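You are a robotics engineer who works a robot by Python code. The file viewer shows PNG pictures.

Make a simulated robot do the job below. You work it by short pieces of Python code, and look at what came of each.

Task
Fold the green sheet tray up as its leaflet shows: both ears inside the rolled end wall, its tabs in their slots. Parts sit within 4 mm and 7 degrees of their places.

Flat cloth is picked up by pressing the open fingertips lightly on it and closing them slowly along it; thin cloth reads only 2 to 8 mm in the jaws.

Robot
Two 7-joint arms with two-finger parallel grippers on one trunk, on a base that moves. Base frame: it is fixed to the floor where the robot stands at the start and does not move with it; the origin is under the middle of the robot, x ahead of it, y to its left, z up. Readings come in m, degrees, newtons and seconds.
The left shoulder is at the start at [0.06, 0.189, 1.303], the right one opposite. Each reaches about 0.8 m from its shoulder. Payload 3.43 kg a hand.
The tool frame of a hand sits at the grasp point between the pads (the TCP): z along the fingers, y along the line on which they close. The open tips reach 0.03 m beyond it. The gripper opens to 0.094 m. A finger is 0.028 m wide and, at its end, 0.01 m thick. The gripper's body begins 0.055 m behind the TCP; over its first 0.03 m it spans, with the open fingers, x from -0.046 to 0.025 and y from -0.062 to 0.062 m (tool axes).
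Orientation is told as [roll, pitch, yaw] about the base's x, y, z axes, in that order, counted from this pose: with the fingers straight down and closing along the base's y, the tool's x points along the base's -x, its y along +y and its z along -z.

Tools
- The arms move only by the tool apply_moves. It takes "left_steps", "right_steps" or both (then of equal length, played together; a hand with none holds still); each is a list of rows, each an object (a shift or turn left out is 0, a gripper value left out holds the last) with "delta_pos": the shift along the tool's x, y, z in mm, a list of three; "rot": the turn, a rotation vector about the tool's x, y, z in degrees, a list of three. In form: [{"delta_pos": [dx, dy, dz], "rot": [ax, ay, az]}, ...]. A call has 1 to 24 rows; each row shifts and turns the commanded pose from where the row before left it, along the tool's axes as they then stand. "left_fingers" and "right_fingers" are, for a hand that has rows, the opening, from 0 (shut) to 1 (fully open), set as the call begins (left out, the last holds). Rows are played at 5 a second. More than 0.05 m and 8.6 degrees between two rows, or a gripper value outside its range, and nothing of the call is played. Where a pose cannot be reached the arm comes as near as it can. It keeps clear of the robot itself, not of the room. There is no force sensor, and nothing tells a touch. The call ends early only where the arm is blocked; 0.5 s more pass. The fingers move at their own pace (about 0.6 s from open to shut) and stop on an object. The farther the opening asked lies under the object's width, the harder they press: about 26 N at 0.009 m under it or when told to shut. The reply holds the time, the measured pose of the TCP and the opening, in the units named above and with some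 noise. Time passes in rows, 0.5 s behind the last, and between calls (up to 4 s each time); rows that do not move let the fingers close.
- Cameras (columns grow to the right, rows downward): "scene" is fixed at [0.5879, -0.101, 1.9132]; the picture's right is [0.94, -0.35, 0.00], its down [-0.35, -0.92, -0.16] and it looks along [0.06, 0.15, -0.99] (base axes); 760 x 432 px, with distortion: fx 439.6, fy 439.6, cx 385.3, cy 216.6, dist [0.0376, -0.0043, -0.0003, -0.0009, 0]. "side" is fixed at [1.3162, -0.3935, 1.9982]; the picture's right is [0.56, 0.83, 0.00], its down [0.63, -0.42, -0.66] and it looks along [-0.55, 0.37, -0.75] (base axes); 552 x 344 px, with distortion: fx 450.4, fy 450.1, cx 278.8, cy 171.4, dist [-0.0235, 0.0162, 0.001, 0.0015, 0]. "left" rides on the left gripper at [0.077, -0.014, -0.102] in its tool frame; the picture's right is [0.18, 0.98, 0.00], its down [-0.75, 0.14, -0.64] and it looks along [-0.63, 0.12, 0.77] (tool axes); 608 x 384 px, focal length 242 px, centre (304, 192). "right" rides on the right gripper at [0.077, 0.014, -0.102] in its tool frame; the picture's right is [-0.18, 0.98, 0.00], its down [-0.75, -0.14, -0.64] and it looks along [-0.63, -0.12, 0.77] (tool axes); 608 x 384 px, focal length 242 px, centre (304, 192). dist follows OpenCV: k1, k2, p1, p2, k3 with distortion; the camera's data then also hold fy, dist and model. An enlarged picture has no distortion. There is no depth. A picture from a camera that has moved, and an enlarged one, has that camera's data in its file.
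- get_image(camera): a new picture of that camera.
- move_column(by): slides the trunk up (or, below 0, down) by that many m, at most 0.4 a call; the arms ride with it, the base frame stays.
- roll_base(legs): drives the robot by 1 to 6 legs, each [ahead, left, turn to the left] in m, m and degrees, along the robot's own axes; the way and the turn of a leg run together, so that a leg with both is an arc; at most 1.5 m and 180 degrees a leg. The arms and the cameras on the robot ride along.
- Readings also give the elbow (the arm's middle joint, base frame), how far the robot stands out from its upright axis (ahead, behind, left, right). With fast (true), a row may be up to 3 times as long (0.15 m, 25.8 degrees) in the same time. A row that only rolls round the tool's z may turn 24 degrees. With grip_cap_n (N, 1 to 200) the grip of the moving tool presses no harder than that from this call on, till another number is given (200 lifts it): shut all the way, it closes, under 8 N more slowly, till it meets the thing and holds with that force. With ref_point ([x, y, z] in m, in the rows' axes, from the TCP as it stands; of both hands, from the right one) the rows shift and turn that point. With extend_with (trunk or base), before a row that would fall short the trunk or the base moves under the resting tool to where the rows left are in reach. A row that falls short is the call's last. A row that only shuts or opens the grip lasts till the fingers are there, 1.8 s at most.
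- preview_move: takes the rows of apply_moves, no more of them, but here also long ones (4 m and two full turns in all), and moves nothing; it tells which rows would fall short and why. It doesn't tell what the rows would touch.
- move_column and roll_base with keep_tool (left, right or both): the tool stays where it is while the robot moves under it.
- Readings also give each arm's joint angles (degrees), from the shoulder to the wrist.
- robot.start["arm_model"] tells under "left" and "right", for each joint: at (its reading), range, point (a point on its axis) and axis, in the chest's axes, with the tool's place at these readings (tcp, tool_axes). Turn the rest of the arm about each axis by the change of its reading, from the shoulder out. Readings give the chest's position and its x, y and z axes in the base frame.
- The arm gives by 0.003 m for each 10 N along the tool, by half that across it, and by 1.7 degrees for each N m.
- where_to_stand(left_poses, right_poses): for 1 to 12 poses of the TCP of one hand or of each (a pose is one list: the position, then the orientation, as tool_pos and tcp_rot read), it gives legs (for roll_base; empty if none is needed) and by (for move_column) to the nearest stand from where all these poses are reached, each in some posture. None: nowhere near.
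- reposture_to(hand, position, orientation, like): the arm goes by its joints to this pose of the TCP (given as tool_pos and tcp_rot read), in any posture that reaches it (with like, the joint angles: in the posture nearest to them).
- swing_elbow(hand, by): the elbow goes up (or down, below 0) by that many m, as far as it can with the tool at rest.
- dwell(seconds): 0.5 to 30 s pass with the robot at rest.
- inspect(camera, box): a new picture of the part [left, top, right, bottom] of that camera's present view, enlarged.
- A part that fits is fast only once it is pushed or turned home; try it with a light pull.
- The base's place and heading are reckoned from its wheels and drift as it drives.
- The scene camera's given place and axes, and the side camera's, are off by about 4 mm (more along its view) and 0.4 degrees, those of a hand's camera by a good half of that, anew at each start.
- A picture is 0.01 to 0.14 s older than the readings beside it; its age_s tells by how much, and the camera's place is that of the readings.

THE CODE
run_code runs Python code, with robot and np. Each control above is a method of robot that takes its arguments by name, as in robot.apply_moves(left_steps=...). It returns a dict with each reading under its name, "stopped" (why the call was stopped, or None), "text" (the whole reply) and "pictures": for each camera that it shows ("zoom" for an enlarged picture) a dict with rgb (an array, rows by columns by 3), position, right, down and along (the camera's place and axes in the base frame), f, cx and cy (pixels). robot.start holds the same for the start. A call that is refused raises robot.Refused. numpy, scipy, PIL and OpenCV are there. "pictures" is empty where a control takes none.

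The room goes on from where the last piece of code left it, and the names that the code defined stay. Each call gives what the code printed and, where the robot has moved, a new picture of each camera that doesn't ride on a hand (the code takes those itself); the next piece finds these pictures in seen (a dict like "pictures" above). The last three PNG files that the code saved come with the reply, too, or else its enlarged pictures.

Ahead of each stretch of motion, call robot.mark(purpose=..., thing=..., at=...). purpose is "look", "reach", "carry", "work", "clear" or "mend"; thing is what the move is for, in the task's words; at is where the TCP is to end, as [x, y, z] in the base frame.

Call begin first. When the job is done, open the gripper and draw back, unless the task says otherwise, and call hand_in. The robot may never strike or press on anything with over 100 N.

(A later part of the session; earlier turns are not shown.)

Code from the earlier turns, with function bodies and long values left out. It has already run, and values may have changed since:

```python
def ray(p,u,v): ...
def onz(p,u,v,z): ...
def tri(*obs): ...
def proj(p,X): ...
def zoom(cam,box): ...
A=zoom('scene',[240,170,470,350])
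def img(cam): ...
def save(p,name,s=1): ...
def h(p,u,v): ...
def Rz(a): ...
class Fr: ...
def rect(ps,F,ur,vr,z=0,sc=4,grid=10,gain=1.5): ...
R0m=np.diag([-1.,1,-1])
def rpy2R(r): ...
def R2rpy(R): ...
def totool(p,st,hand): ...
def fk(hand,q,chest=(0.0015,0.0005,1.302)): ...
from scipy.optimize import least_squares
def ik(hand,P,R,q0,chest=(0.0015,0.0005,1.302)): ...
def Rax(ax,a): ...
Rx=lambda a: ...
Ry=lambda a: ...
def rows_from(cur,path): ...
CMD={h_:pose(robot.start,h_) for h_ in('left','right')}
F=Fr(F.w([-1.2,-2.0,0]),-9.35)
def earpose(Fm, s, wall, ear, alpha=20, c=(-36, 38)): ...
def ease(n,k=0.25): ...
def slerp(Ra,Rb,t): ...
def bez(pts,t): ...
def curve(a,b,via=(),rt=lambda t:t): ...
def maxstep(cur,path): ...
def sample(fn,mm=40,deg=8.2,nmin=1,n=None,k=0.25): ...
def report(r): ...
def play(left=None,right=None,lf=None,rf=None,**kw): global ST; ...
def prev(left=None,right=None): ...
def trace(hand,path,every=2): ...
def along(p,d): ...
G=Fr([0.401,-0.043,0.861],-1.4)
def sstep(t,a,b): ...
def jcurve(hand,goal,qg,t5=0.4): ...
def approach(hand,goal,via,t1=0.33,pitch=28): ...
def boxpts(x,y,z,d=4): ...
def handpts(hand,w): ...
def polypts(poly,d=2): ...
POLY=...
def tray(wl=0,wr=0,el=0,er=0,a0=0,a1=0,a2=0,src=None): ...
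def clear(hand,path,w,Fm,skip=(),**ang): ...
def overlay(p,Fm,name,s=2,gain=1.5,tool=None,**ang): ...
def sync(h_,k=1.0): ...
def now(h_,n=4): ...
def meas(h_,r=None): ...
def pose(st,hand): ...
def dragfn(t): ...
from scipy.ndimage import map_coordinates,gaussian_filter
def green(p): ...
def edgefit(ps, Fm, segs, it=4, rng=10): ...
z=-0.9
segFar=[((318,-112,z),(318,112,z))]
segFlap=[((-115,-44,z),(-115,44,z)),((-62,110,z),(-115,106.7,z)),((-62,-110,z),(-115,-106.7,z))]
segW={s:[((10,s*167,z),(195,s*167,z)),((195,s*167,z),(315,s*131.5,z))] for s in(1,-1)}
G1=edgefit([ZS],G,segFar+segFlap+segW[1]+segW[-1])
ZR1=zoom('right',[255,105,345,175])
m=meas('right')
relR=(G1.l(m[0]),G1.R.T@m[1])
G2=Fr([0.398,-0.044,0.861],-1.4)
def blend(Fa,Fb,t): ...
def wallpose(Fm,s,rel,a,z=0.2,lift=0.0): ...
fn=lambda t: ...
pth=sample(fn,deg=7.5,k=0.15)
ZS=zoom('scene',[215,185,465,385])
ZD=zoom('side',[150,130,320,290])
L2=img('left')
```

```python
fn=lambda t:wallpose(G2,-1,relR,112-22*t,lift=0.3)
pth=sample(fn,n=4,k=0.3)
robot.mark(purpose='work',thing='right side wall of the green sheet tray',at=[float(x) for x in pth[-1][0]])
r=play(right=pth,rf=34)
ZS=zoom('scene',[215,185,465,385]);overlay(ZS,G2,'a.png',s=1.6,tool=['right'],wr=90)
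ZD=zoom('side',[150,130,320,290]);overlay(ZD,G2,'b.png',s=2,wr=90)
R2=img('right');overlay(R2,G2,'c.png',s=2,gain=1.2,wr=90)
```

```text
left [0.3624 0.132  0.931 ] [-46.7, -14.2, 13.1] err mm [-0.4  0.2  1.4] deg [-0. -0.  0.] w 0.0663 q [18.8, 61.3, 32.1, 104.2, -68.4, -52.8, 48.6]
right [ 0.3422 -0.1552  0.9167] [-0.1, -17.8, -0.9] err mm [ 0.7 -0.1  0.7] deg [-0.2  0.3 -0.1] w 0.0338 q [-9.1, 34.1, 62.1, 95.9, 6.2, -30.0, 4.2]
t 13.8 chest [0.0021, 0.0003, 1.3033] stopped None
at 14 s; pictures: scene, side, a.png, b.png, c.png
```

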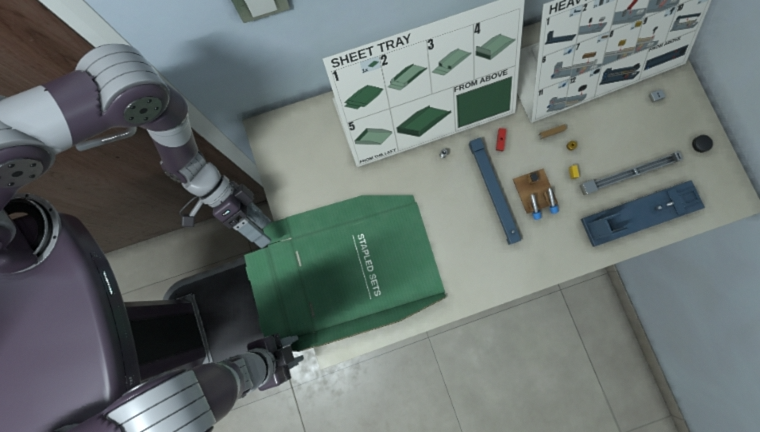

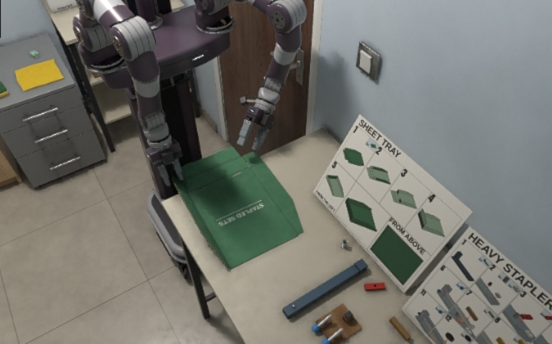

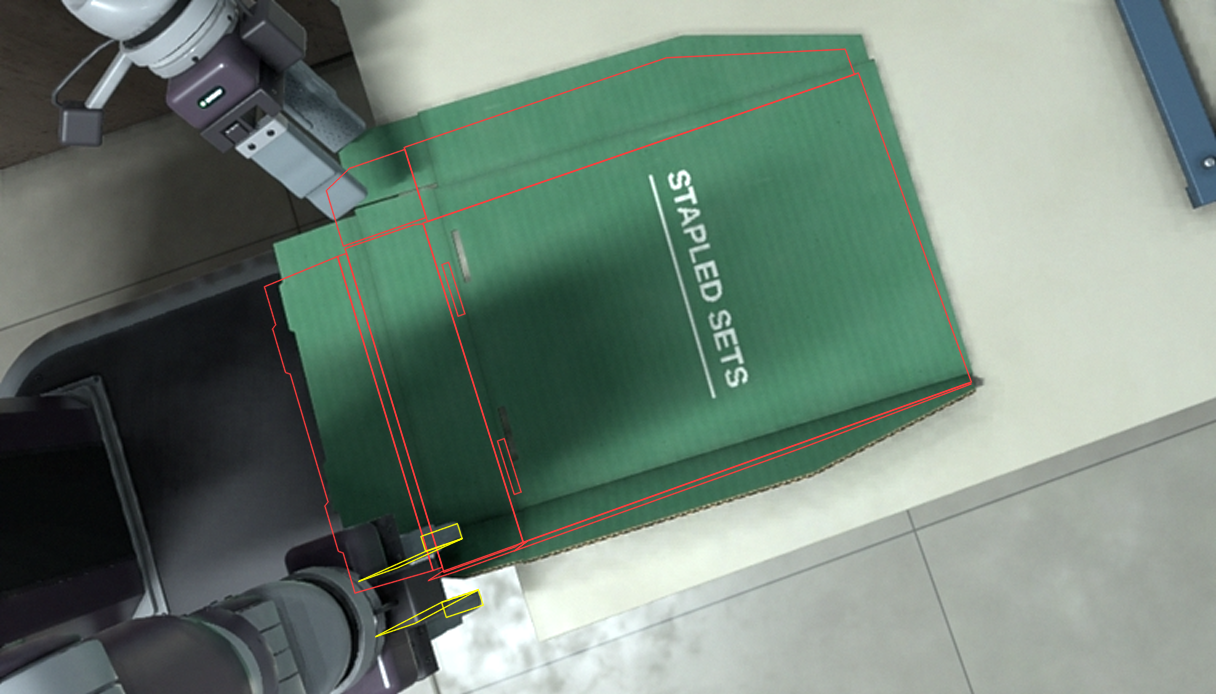

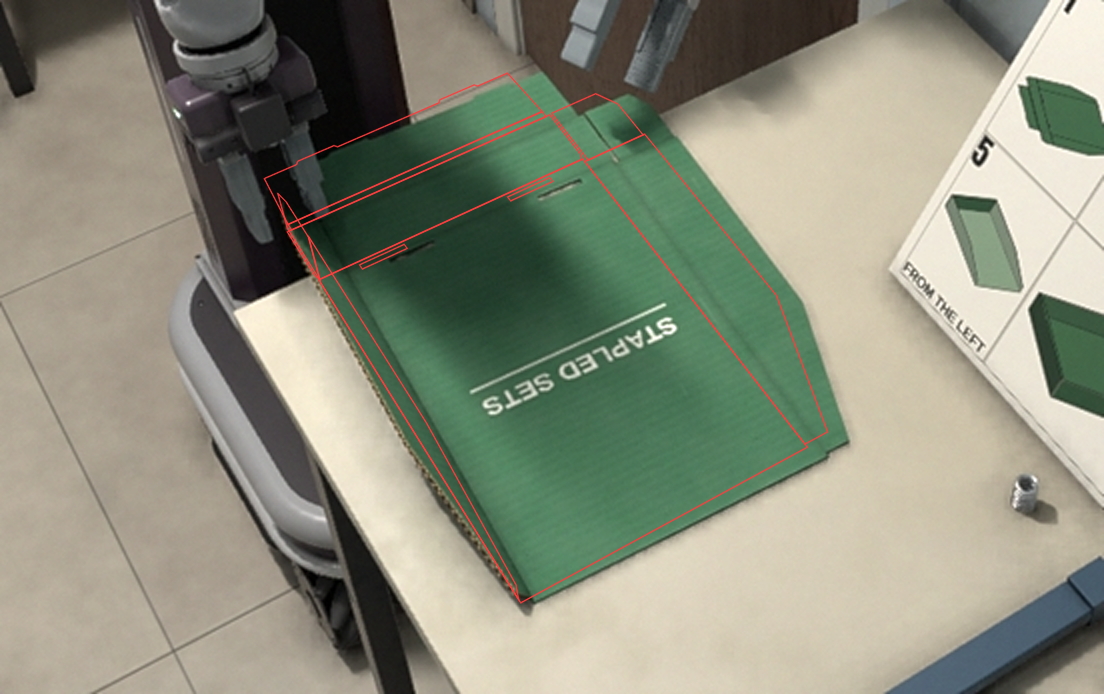

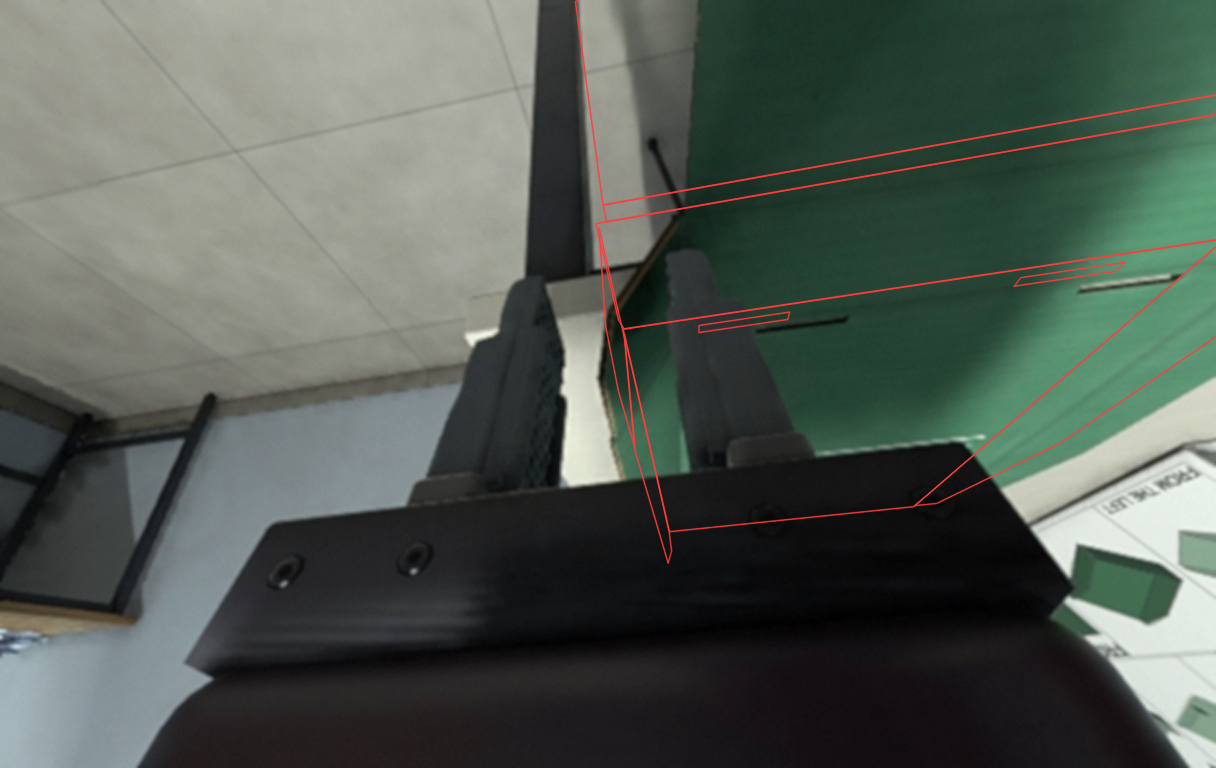

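```python
G3=Fr([0.404,-0.019,0.861],-4.5)
G3=edgefit([ZS],G3,segFar+segFlap[:2]+segW[1],rng=14);print(G3.o,G3.yaw)
for a in(55,60,65): print(a,proj(ZS,G3.w(tray(src=POLY,wr=a)['wallR'][3]))*1.6, proj(ZD,G3.w(tray(src=POLY,wr=a)['wallR'][3]))*2)
overlay(ZS,G3,'a.png',s=1.6,tool=['right'],wr=60)
ZR=zoom('right',[240,60,400,240]);overlay(ZR,G3,'b.png',s=2,gain=2,wr=60)
ZL=zoom('left',[100,0,420,200]);overlay(ZL,G3,'c.png',s=2,gain=1.3,wr=60)
```

```text
fit [ 2.8282 -4.1052  0.245 ] 109 0.25642843438821383
[ 0.4068 -0.0231  0.861 ] -4.255024439044526
55 [[812.1564 475.5823]] [[401.4398 444.6681]]
60 [[810.4785 469.7166]] [[406.5052 440.0406]]
65 [[808.6846 463.471 ]] [[411.9319 435.581 ]]
at 14 s; pictures: a.png, b.png, c.png
```

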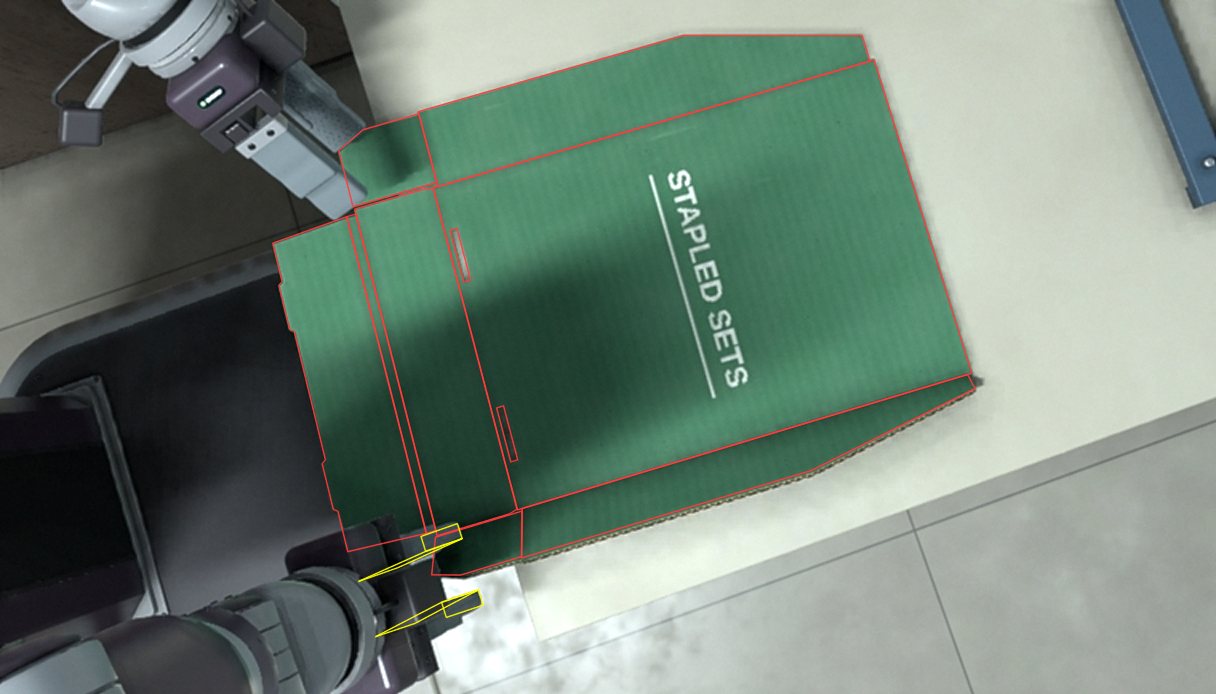

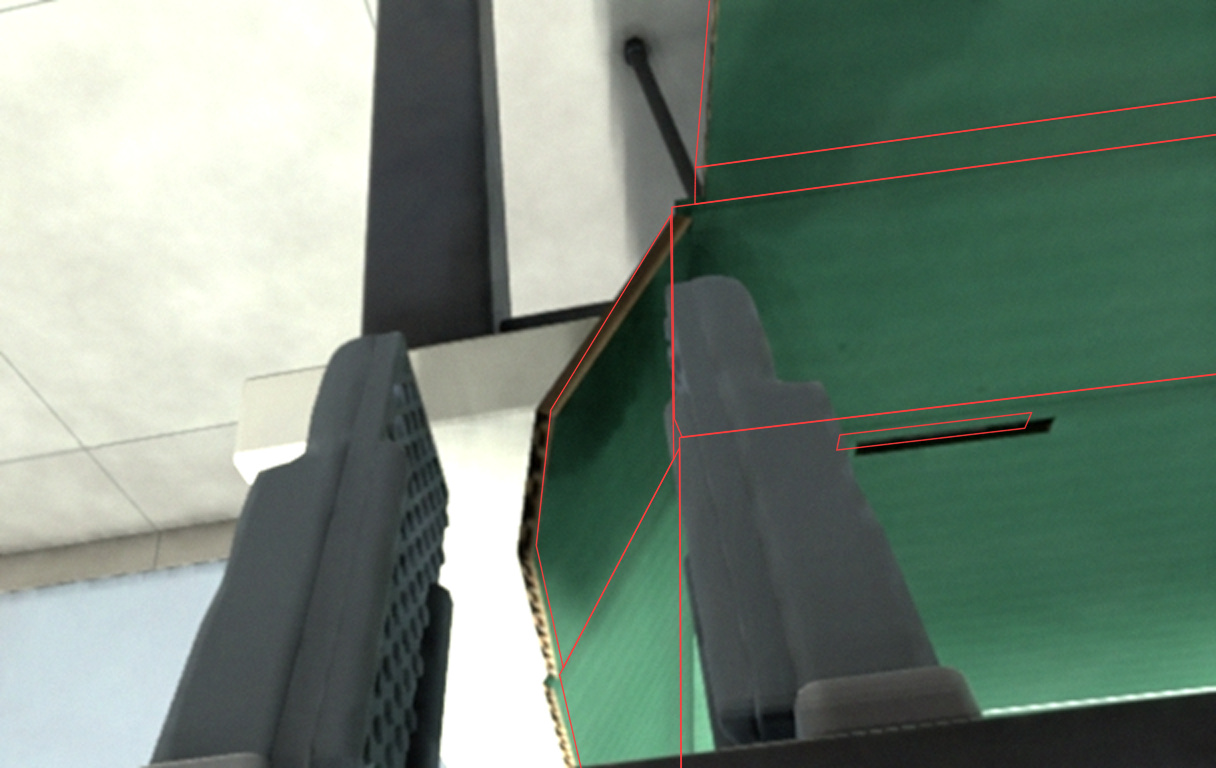

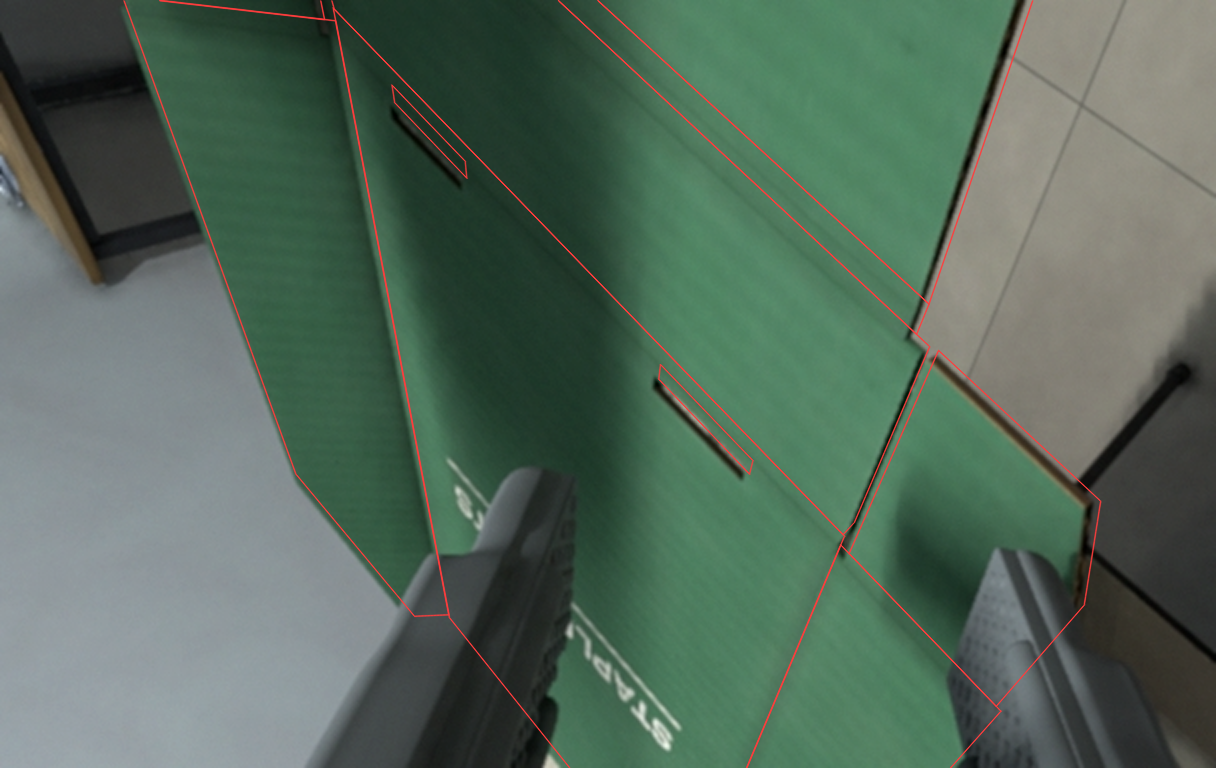

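```python
sync('right',0.7)
def earpose(Fm,s,wall,ear,alpha=20,c=(-43,57),dz=0.2):
    p=np.array([c[0]-3.3,0,c[1]]);R=Ry(-alpha)@R0m
    M=Rz(s*ear);p=M@p;R=M@R;p=p+[3.3,0,0]
    M=Rx(-s*(90-wall));p=M@p;R=M@R;p=p+[0,s*112.5,dz]
    return Fm.w(p),Fm.R@R
g2=earpose(G3,-1,58,0)
p1=sample(curve(CMD['right'],g2),deg=8,k=0.3);print(len(p1))
clear('right',p1,34,G3,wr=58)
G2=Fr([0.396,-0.046,0.861],-1.4)
fn=lambda t:earpose(blend(G3,G2,sstep(t,0,0.55)),-1,58+(147-58)*t,0)
p2=sample(fn,deg=7.5,k=0.2);print(len(p2));trace('right',p2,3);prev(right=p1+p2)
clear('right',p2[-1:],2,G2,skip=['earR'],wr=147)
```

```text
6
right {'f+/earR': (7.8, 0), 'f+/outer': (24.2, 0), 'f+/strip': (24.2, 0), 'f+/flap': (24.3, 0), 'f-/earR': (12.0, 0), 'f-/table': (19.9, 5), 'f+/wallR': (28.9, 5), 'f-/wallR': (28.2, 5), 'f-/outer': (29.0, 5)}
14
right 0 [ 16.  63.  28. 113. -44. -49.  31.] 0.0 0.0 tcp [ 0.353 -0.16   0.911] wr [ 0.277 -0.25   1.078] el [ 0.349 -0.27   1.34 ]
right 3 [ -2.  64.  15. 126. -10. -47.  15.] 0.0 0.0 tcp [ 0.353 -0.153  0.917] wr [ 0.281 -0.182  1.107] el [ 0.366 -0.179  1.366]
right 6 [-22.  65.  14. 123.  30. -40.  -5.] 0.0 0.0 tcp [ 0.351 -0.144  0.917] wr [ 0.282 -0.101  1.105] el [ 0.345 -0.076  1.369]
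right 9 [-38.  71.  13. 109.  81. -40. -43.] 0.0 0.0 tcp [ 0.351 -0.125  0.908] wr [ 0.284 -0.013  1.066] el [0.306 0.004 1.337]
right 12 [-47.  81.  14.  89. 111. -55. -71.] 0.0 0.0 tcp [ 0.351 -0.111  0.894] wr [0.285 0.048 1.006] el [0.275 0.038 1.278]
right 13 [-47.  83.  14.  86. 113. -58. -74.] 0.0 0.0 tcp [ 0.351 -0.11   0.892] wr [0.285 0.054 0.997] el [0.272 0.039 1.269]
every row is in reach
right {'f+/base': (22.1, 0), 'f+/wallR': (22.9, 0), 'f+/outer': (5.0, 0), 'f+/strip': (10.7, 0), 'f+/flap': (14.1, 0), 'f+/table': (18.0, 0), 'f-/base': (28.2, 0), 'f-/wallR': (23.0, 0), 'f-/outer': (15.0, 0), 'f-/strip': (17.8, 0), 'f-/flap': (22.0, 0), 'f-/table': (25.5, 0), 'body/outer': (14.3, 0), 'body/strip': (13.1, 0), 'body/flap': (8.7, 0)}
at 14 s; pictures: scene, side
```

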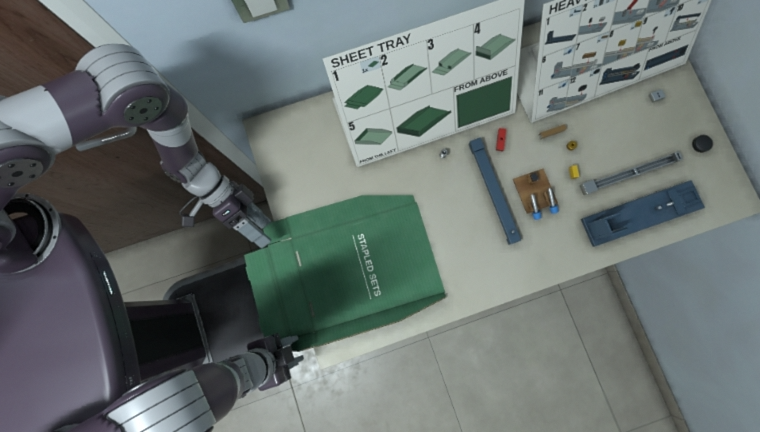

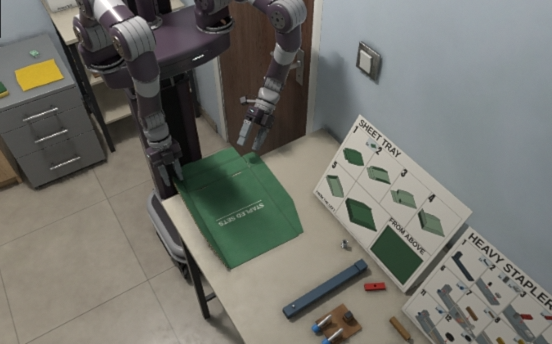

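```python
robot.mark(purpose='reach',thing='right ear of the green sheet tray',at=[float(x) for x in g2[0]])
r=play(right=p1,rf=26)
r=play(right=[g2],rf=0)
ZS=zoom('scene',[215,185,465,385]);G3b=edgefit([ZS],G3,segFar+segFlap[:2]+segW[1]);overlay(ZS,G3b,'a.png',s=1.6,tool=['right'],wr=58)
ZR=zoom('right',[240,60,400,240]);overlay(ZR,G3b,'b.png',s=2,gain=2,wr=58)
m=meas('right');l=G3b.l(m[0])-[0,-112.5,0.2];print(Rx(58)@l)
```

```text
left [0.3625 0.1316 0.931 ] [-46.6, -14.1, 13.1] err mm [-0.3 -0.2  1.4] deg [-0. -0.  0.] w 0.0663 q [18.8, 61.3, 32.1, 104.2, -68.4, -52.8, 48.6]
right [ 0.3531 -0.1629  0.9102] [33.4, -16.8, -15.2] err mm [-0.2 -0.7  0.7] deg [-0.1  0.1 -0.1] w 0.026 q [18.0, 46.8, 55.7, 92.8, -53.4, -44.5, 40.6]
t 15.8 chest [0.0022, -0.0002, 1.3033] stopped None
left [0.3625 0.1318 0.931 ] [-46.6, -14.1, 13.1] err mm [-0.3 -0.   1.4] deg [-0. -0.  0.] w 0.0663 q [18.8, 61.3, 32.1, 104.2, -68.4, -52.8, 48.6]
right [ 0.3521 -0.1626  0.9094] [34.0, -16.9, -15.2] err mm [-1.2 -0.4 -0.1] deg [ 0.4 -0.   0.1] w 0.0023 q [18.5, 47.3, 55.6, 92.6, -54.3, -44.9, 40.8]
t 17.0 chest [0.0022, -0.0, 1.3033] stopped None
fit [-0.1279 -0.3231 -0.0369] 109 0.4895024709685552
[-43.9819 -56.9975  -0.1958]
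at 17 s; pictures: scene, side, a.png, b.png
```

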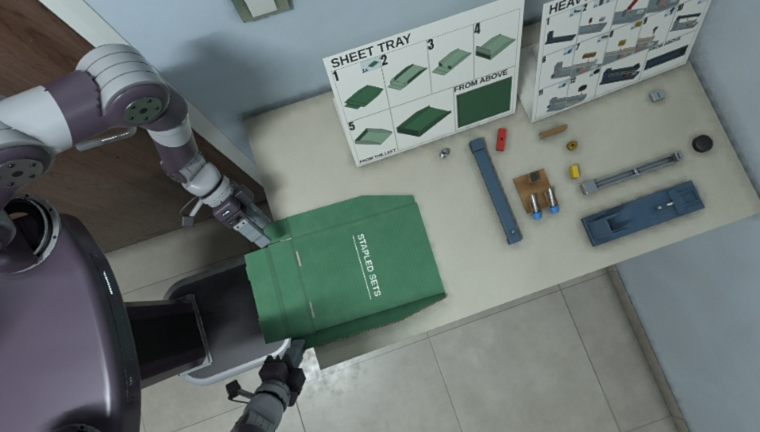

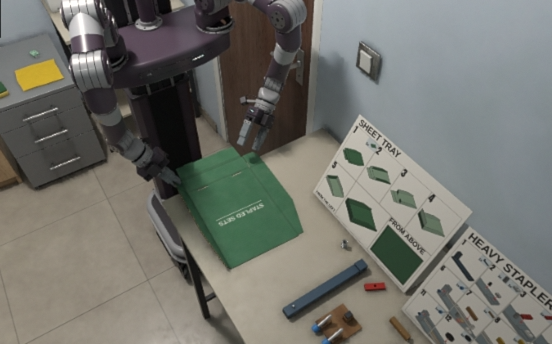

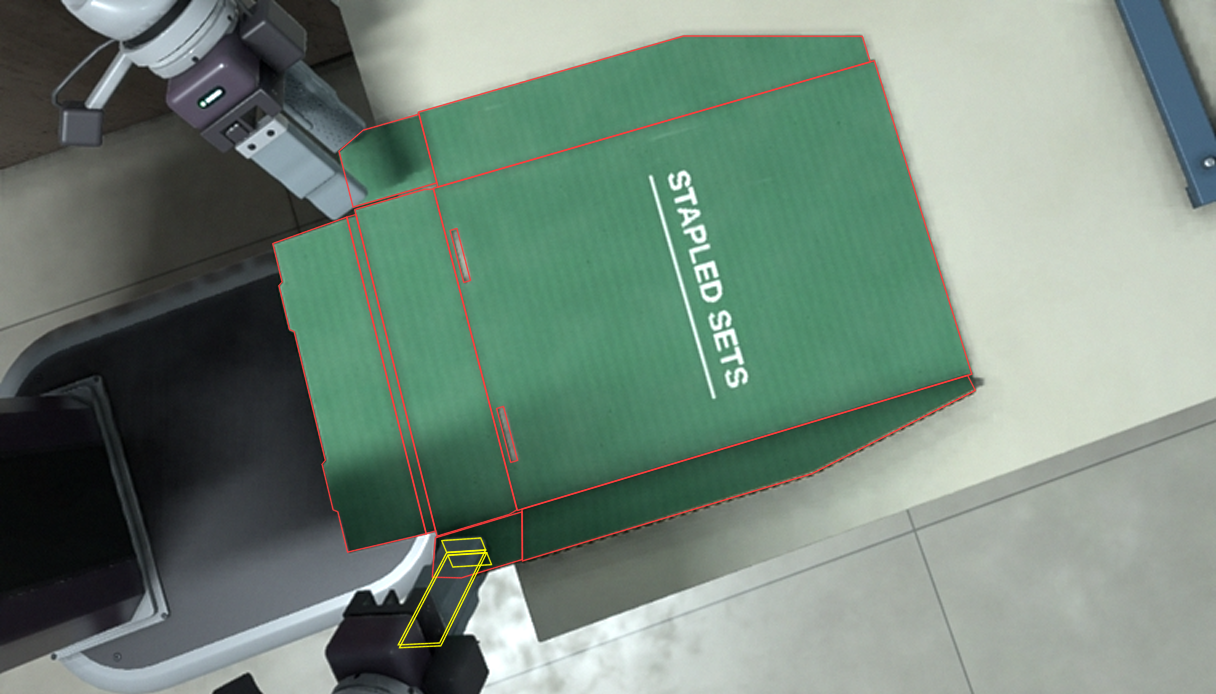

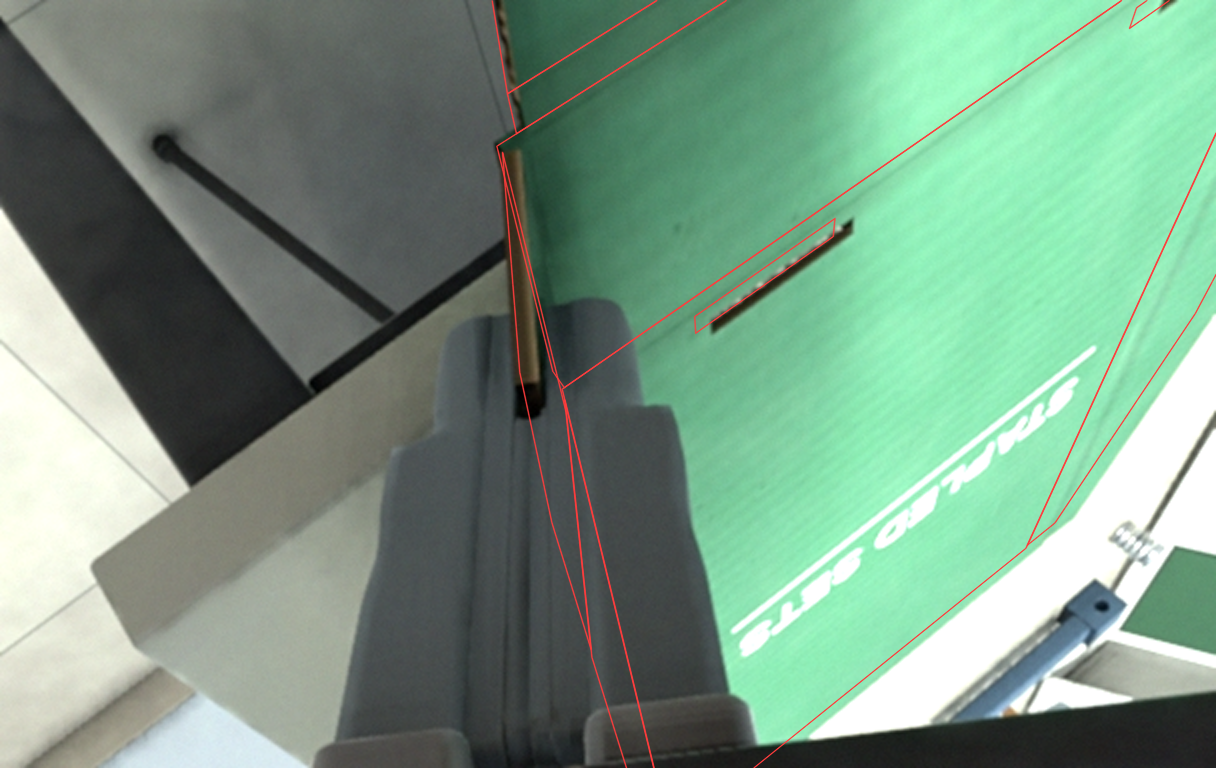

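```python
robot.mark(purpose='work',thing='right side wall of the green sheet tray',at=[float(x) for x in p2[-1][0]])
r=play(right=p2+[p2[-1]]*3)
ZS=zoom('scene',[215,185,465,385]);overlay(ZS,G2,'a.png',s=1.6,tool=['right'],wr=147)
ZD=zoom('side',[150,130,320,290]);overlay(ZD,G2,'b.png',s=2,wr=147)
R2=img('right');overlay(R2,G2,'c.png',s=2,gain=1.5,wr=147)
```

```text
left [0.362  0.1324 0.9314] [-46.7, -14.3, 13.2] err mm [-0.9  0.5  1.8] deg [-0.  -0.1 -0.2] w 0.0663 q [18.7, 61.4, 32.0, 104.1, -68.5, -52.7, 48.7]
right [ 0.3485 -0.109   0.8964] [-58.1, -11.4, 15.8] err mm [-3.   0.6  4.2] deg [ 0.6 -0.6  0.2] w 0.0044 q [-47.6, 78.1, 22.2, 82.6, 113.2, -57.6, -73.5]
t 20.4 chest [0.0008, 0.0011, 1.3036] stopped None
at 21 s; pictures: scene, side, a.png, b.png, c.png
```

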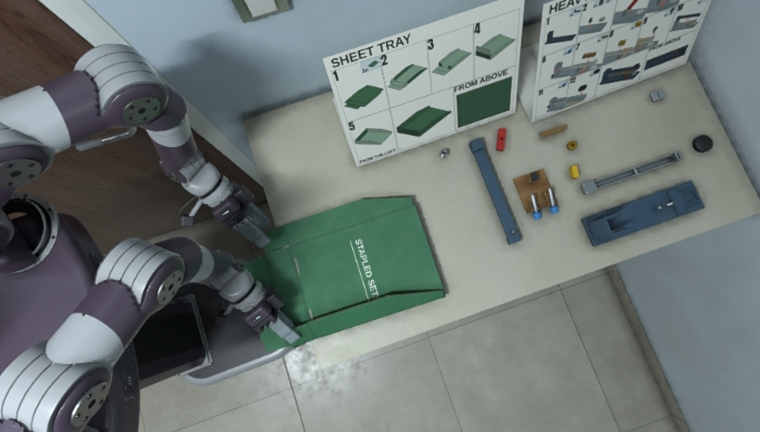

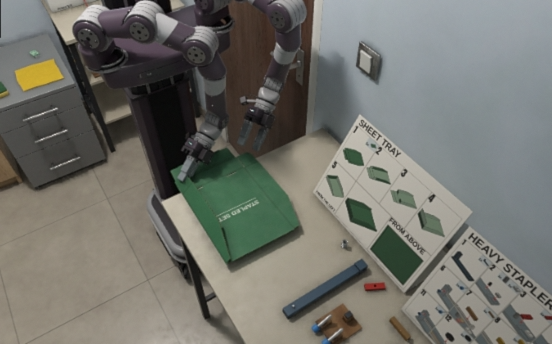

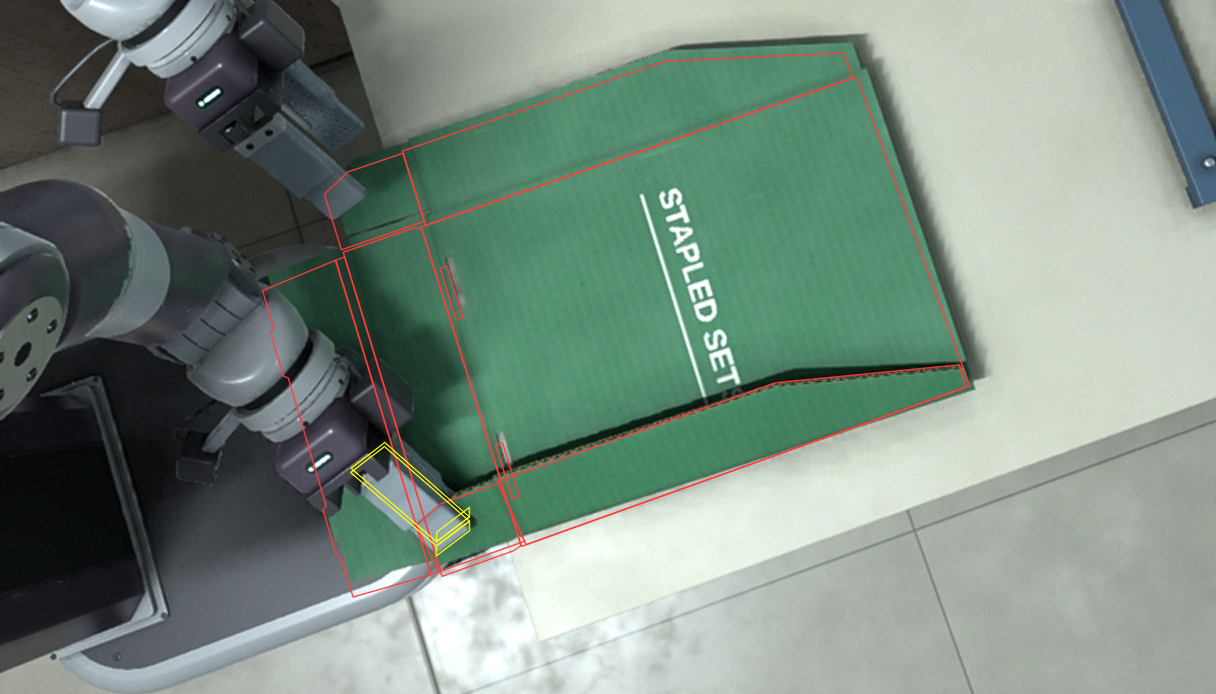

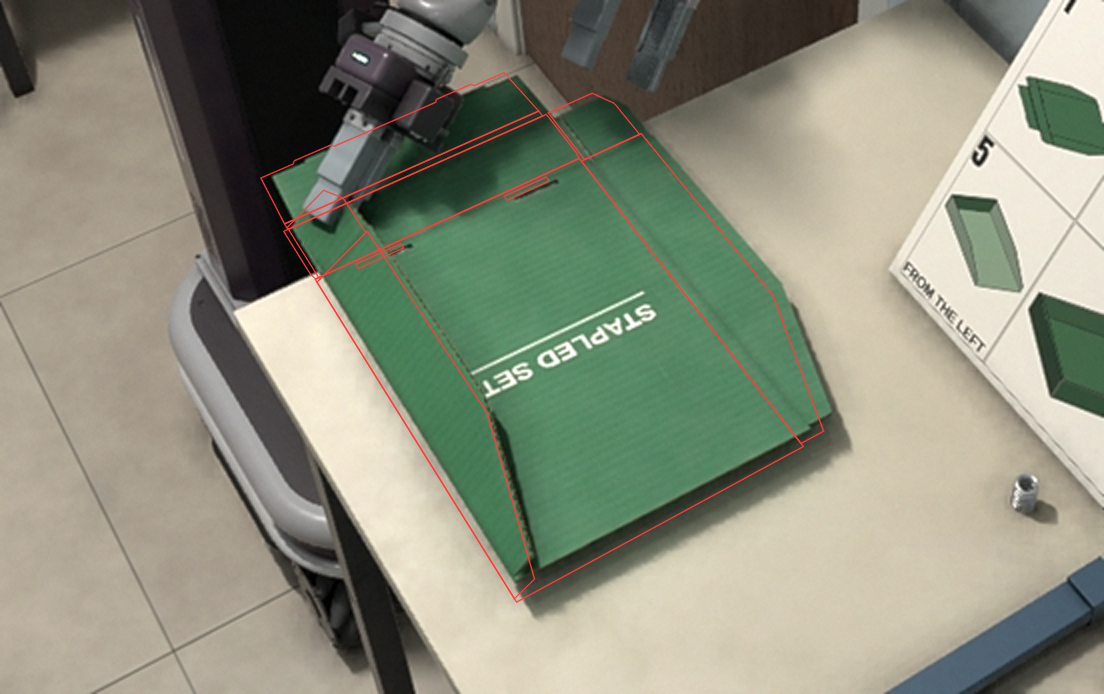

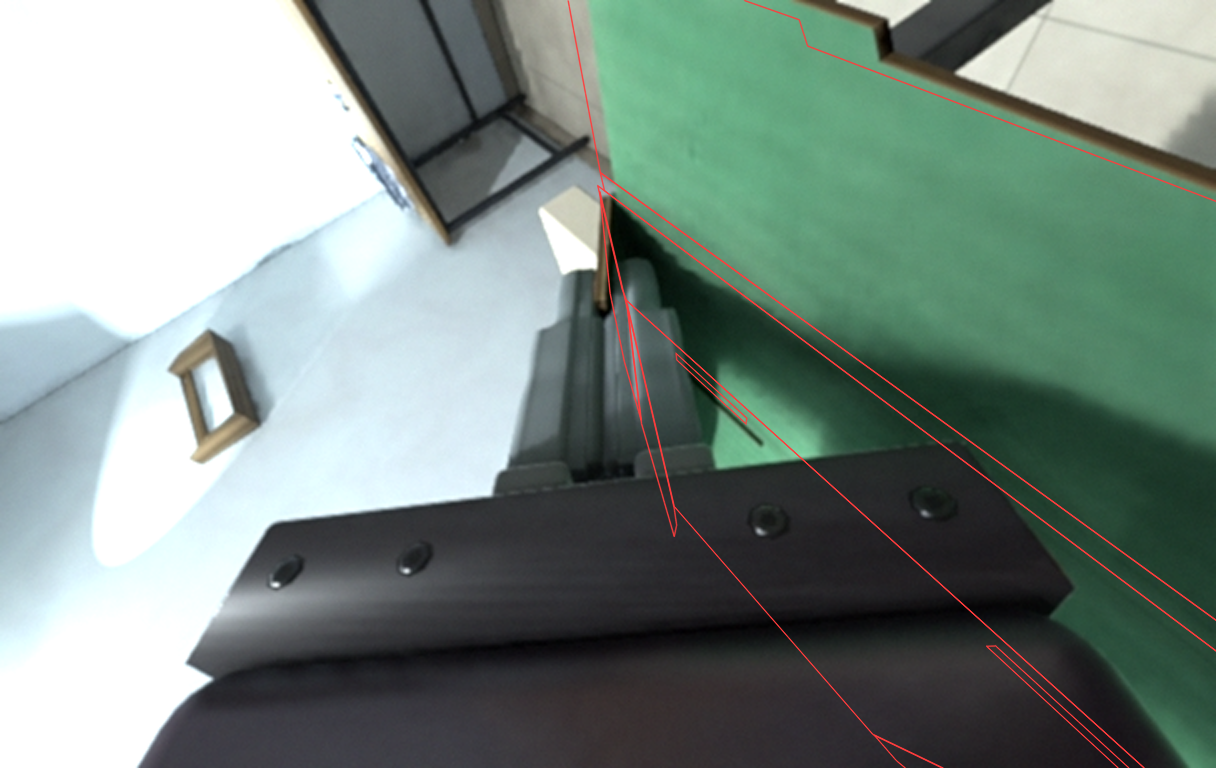

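```python
fn=lambda t:earpose(G2,-1,147+(86-147)*t,0,dz=0.2+0.8*sstep(t,0,.3))
p3=sample(fn,deg=8,k=0.2)
robot.mark(purpose='work',thing='right side wall of the green sheet tray',at=[float(x) for x in p3[-1][0]])
r=play(right=p3)
ZS=zoom('scene',[215,185,465,385]);overlay(ZS,G2,'a.png',s=1.6,tool=['right'],wr=86)
ZD=zoom('side',[150,130,320,290]);overlay(ZD,G2,'b.png',s=2,wr=86)
ZR=zoom('right',[240,60,400,240]);overlay(ZR,G2,'c.png',s=2,gain=2,wr=86)
```

```text
left [0.3617 0.1318 0.931 ] [-46.8, -14.0, 13.1] err mm [-1.1 -0.   1.4] deg [-0.2  0.1 -0. ] w 0.0663 q [18.9, 61.4, 32.0, 104.2, -68.7, -52.8, 48.8]
right [ 0.3486 -0.1603  0.9198] [4.1, -19.5, -2.9] err mm [-1.6  1.1  0.9] deg [ 0.   0.2 -0.1] w 0.0019 q [-4.5, 32.5, 64.3, 94.8, -3.3, -31.8, 9.8]
t 22.8 chest [0.0018, -0.0001, 1.3033] stopped None
at 23 s; pictures: scene, side, a.png, b.png, c.png
```

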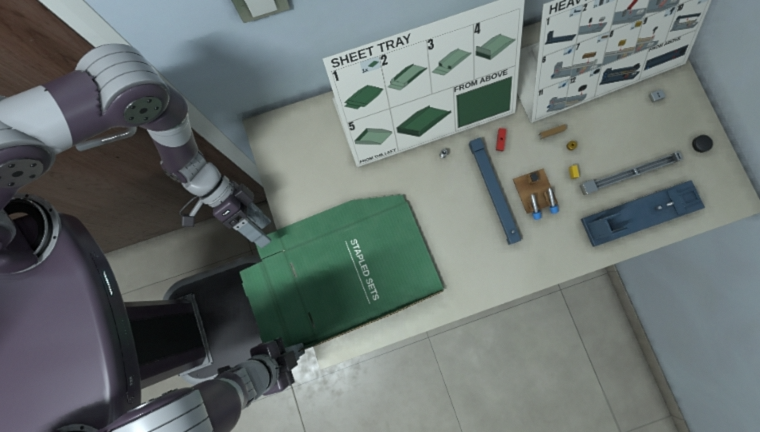

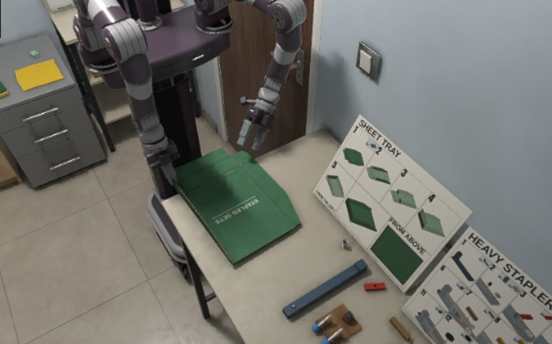

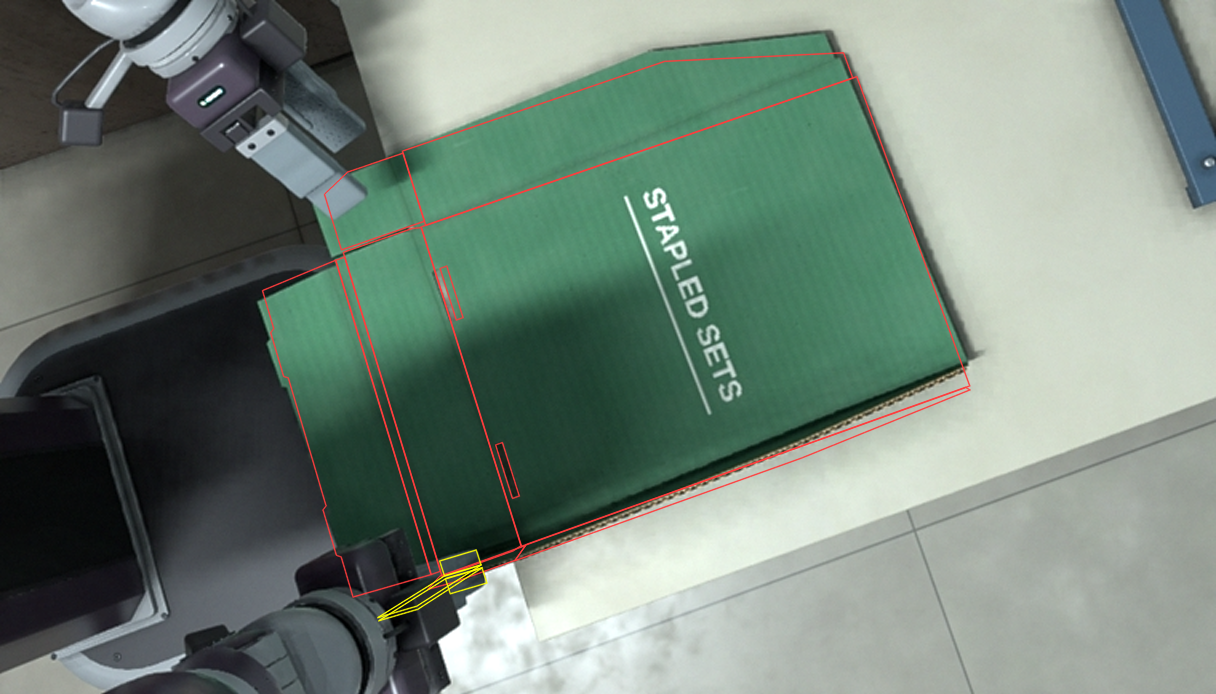

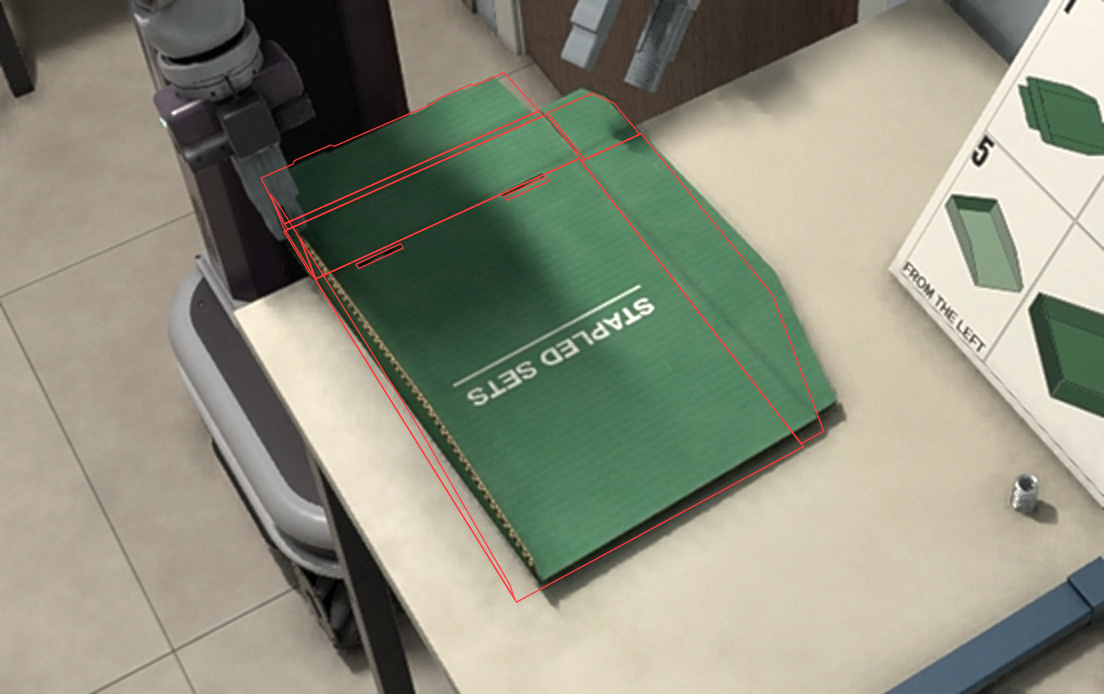

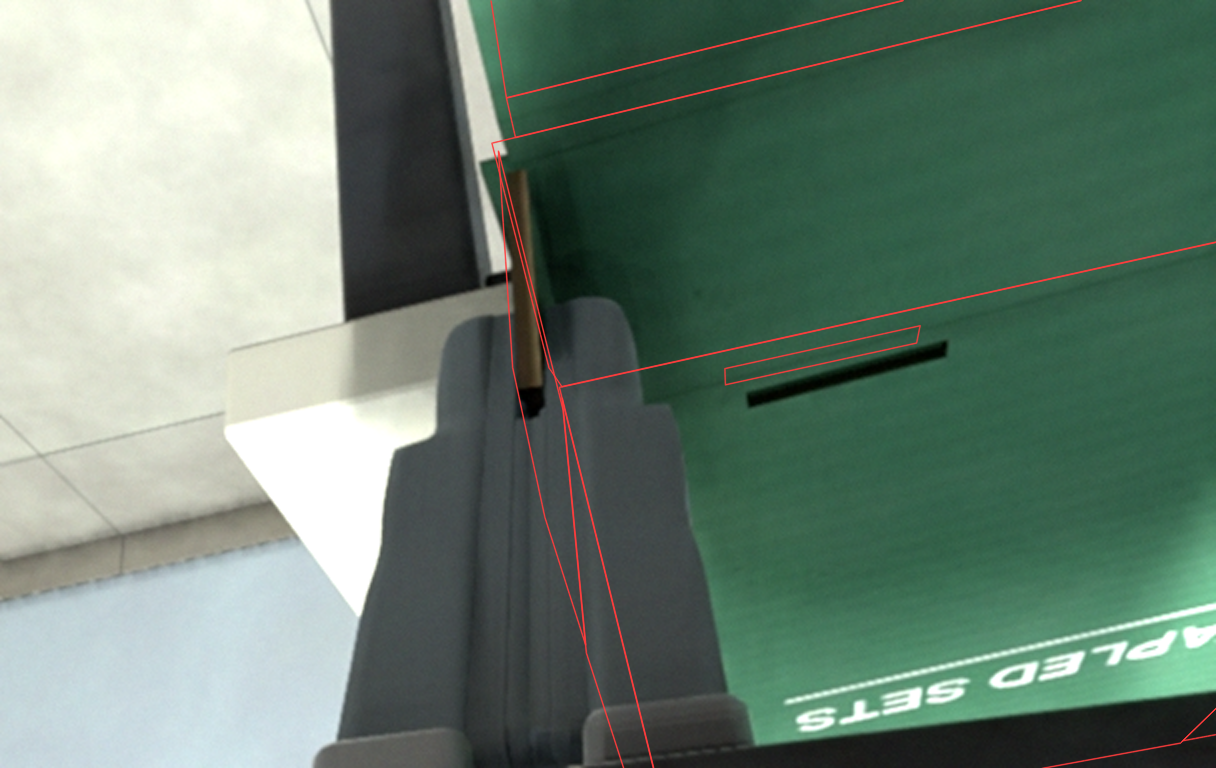

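```python
robot.mark(purpose='clear',thing='right ear of the green sheet tray',at=[float(x) for x in CMD['right'][0]])
r=play(right=[CMD['right']],rf=32)
ZS=zoom('scene',[215,185,465,385])
G4=edgefit([ZS],Fr([0.394,-0.045,0.861],0.7),segFar+segFlap[:2]+segW[1],rng=14);print(G4.o,G4.yaw)
overlay(ZS,G4,'a.png',s=1.6,tool=['right'],wr=80)
ZD=zoom('side',[150,130,320,290]);overlay(ZD,G4,'b.png',s=2,wr=80)
ZR=zoom('right',[240,60,400,240]);overlay(ZR,G4,'c.png',s=2,gain=2,wr=80)
```

```text
left [0.3627 0.131  0.9305] [-46.8, -14.0, 13.1] err mm [-0.1 -0.8  0.9] deg [-0.2  0.1 -0.1] w 0.0663 q [18.9, 61.4, 32.0, 104.2, -68.7, -52.8, 48.8]
right [ 0.3495 -0.1615  0.919 ] [4.1, -20.0, -2.9] err mm [-0.7 -0.1  0.1] deg [-0.2 -0.  -0.2] w 0.0318 q [-4.6, 32.6, 64.4, 94.8, -2.8, -32.2, 9.5]
t 23.3 chest [0.0028, -0.0007, 1.3028] stopped None
fit [-0.0325  0.2951  0.4651] 109 0.24620289325453812
[ 0.394  -0.0447  0.861 ] 1.1651287161466903
at 23 s; pictures: scene, side, a.png, b.png, c.png
```

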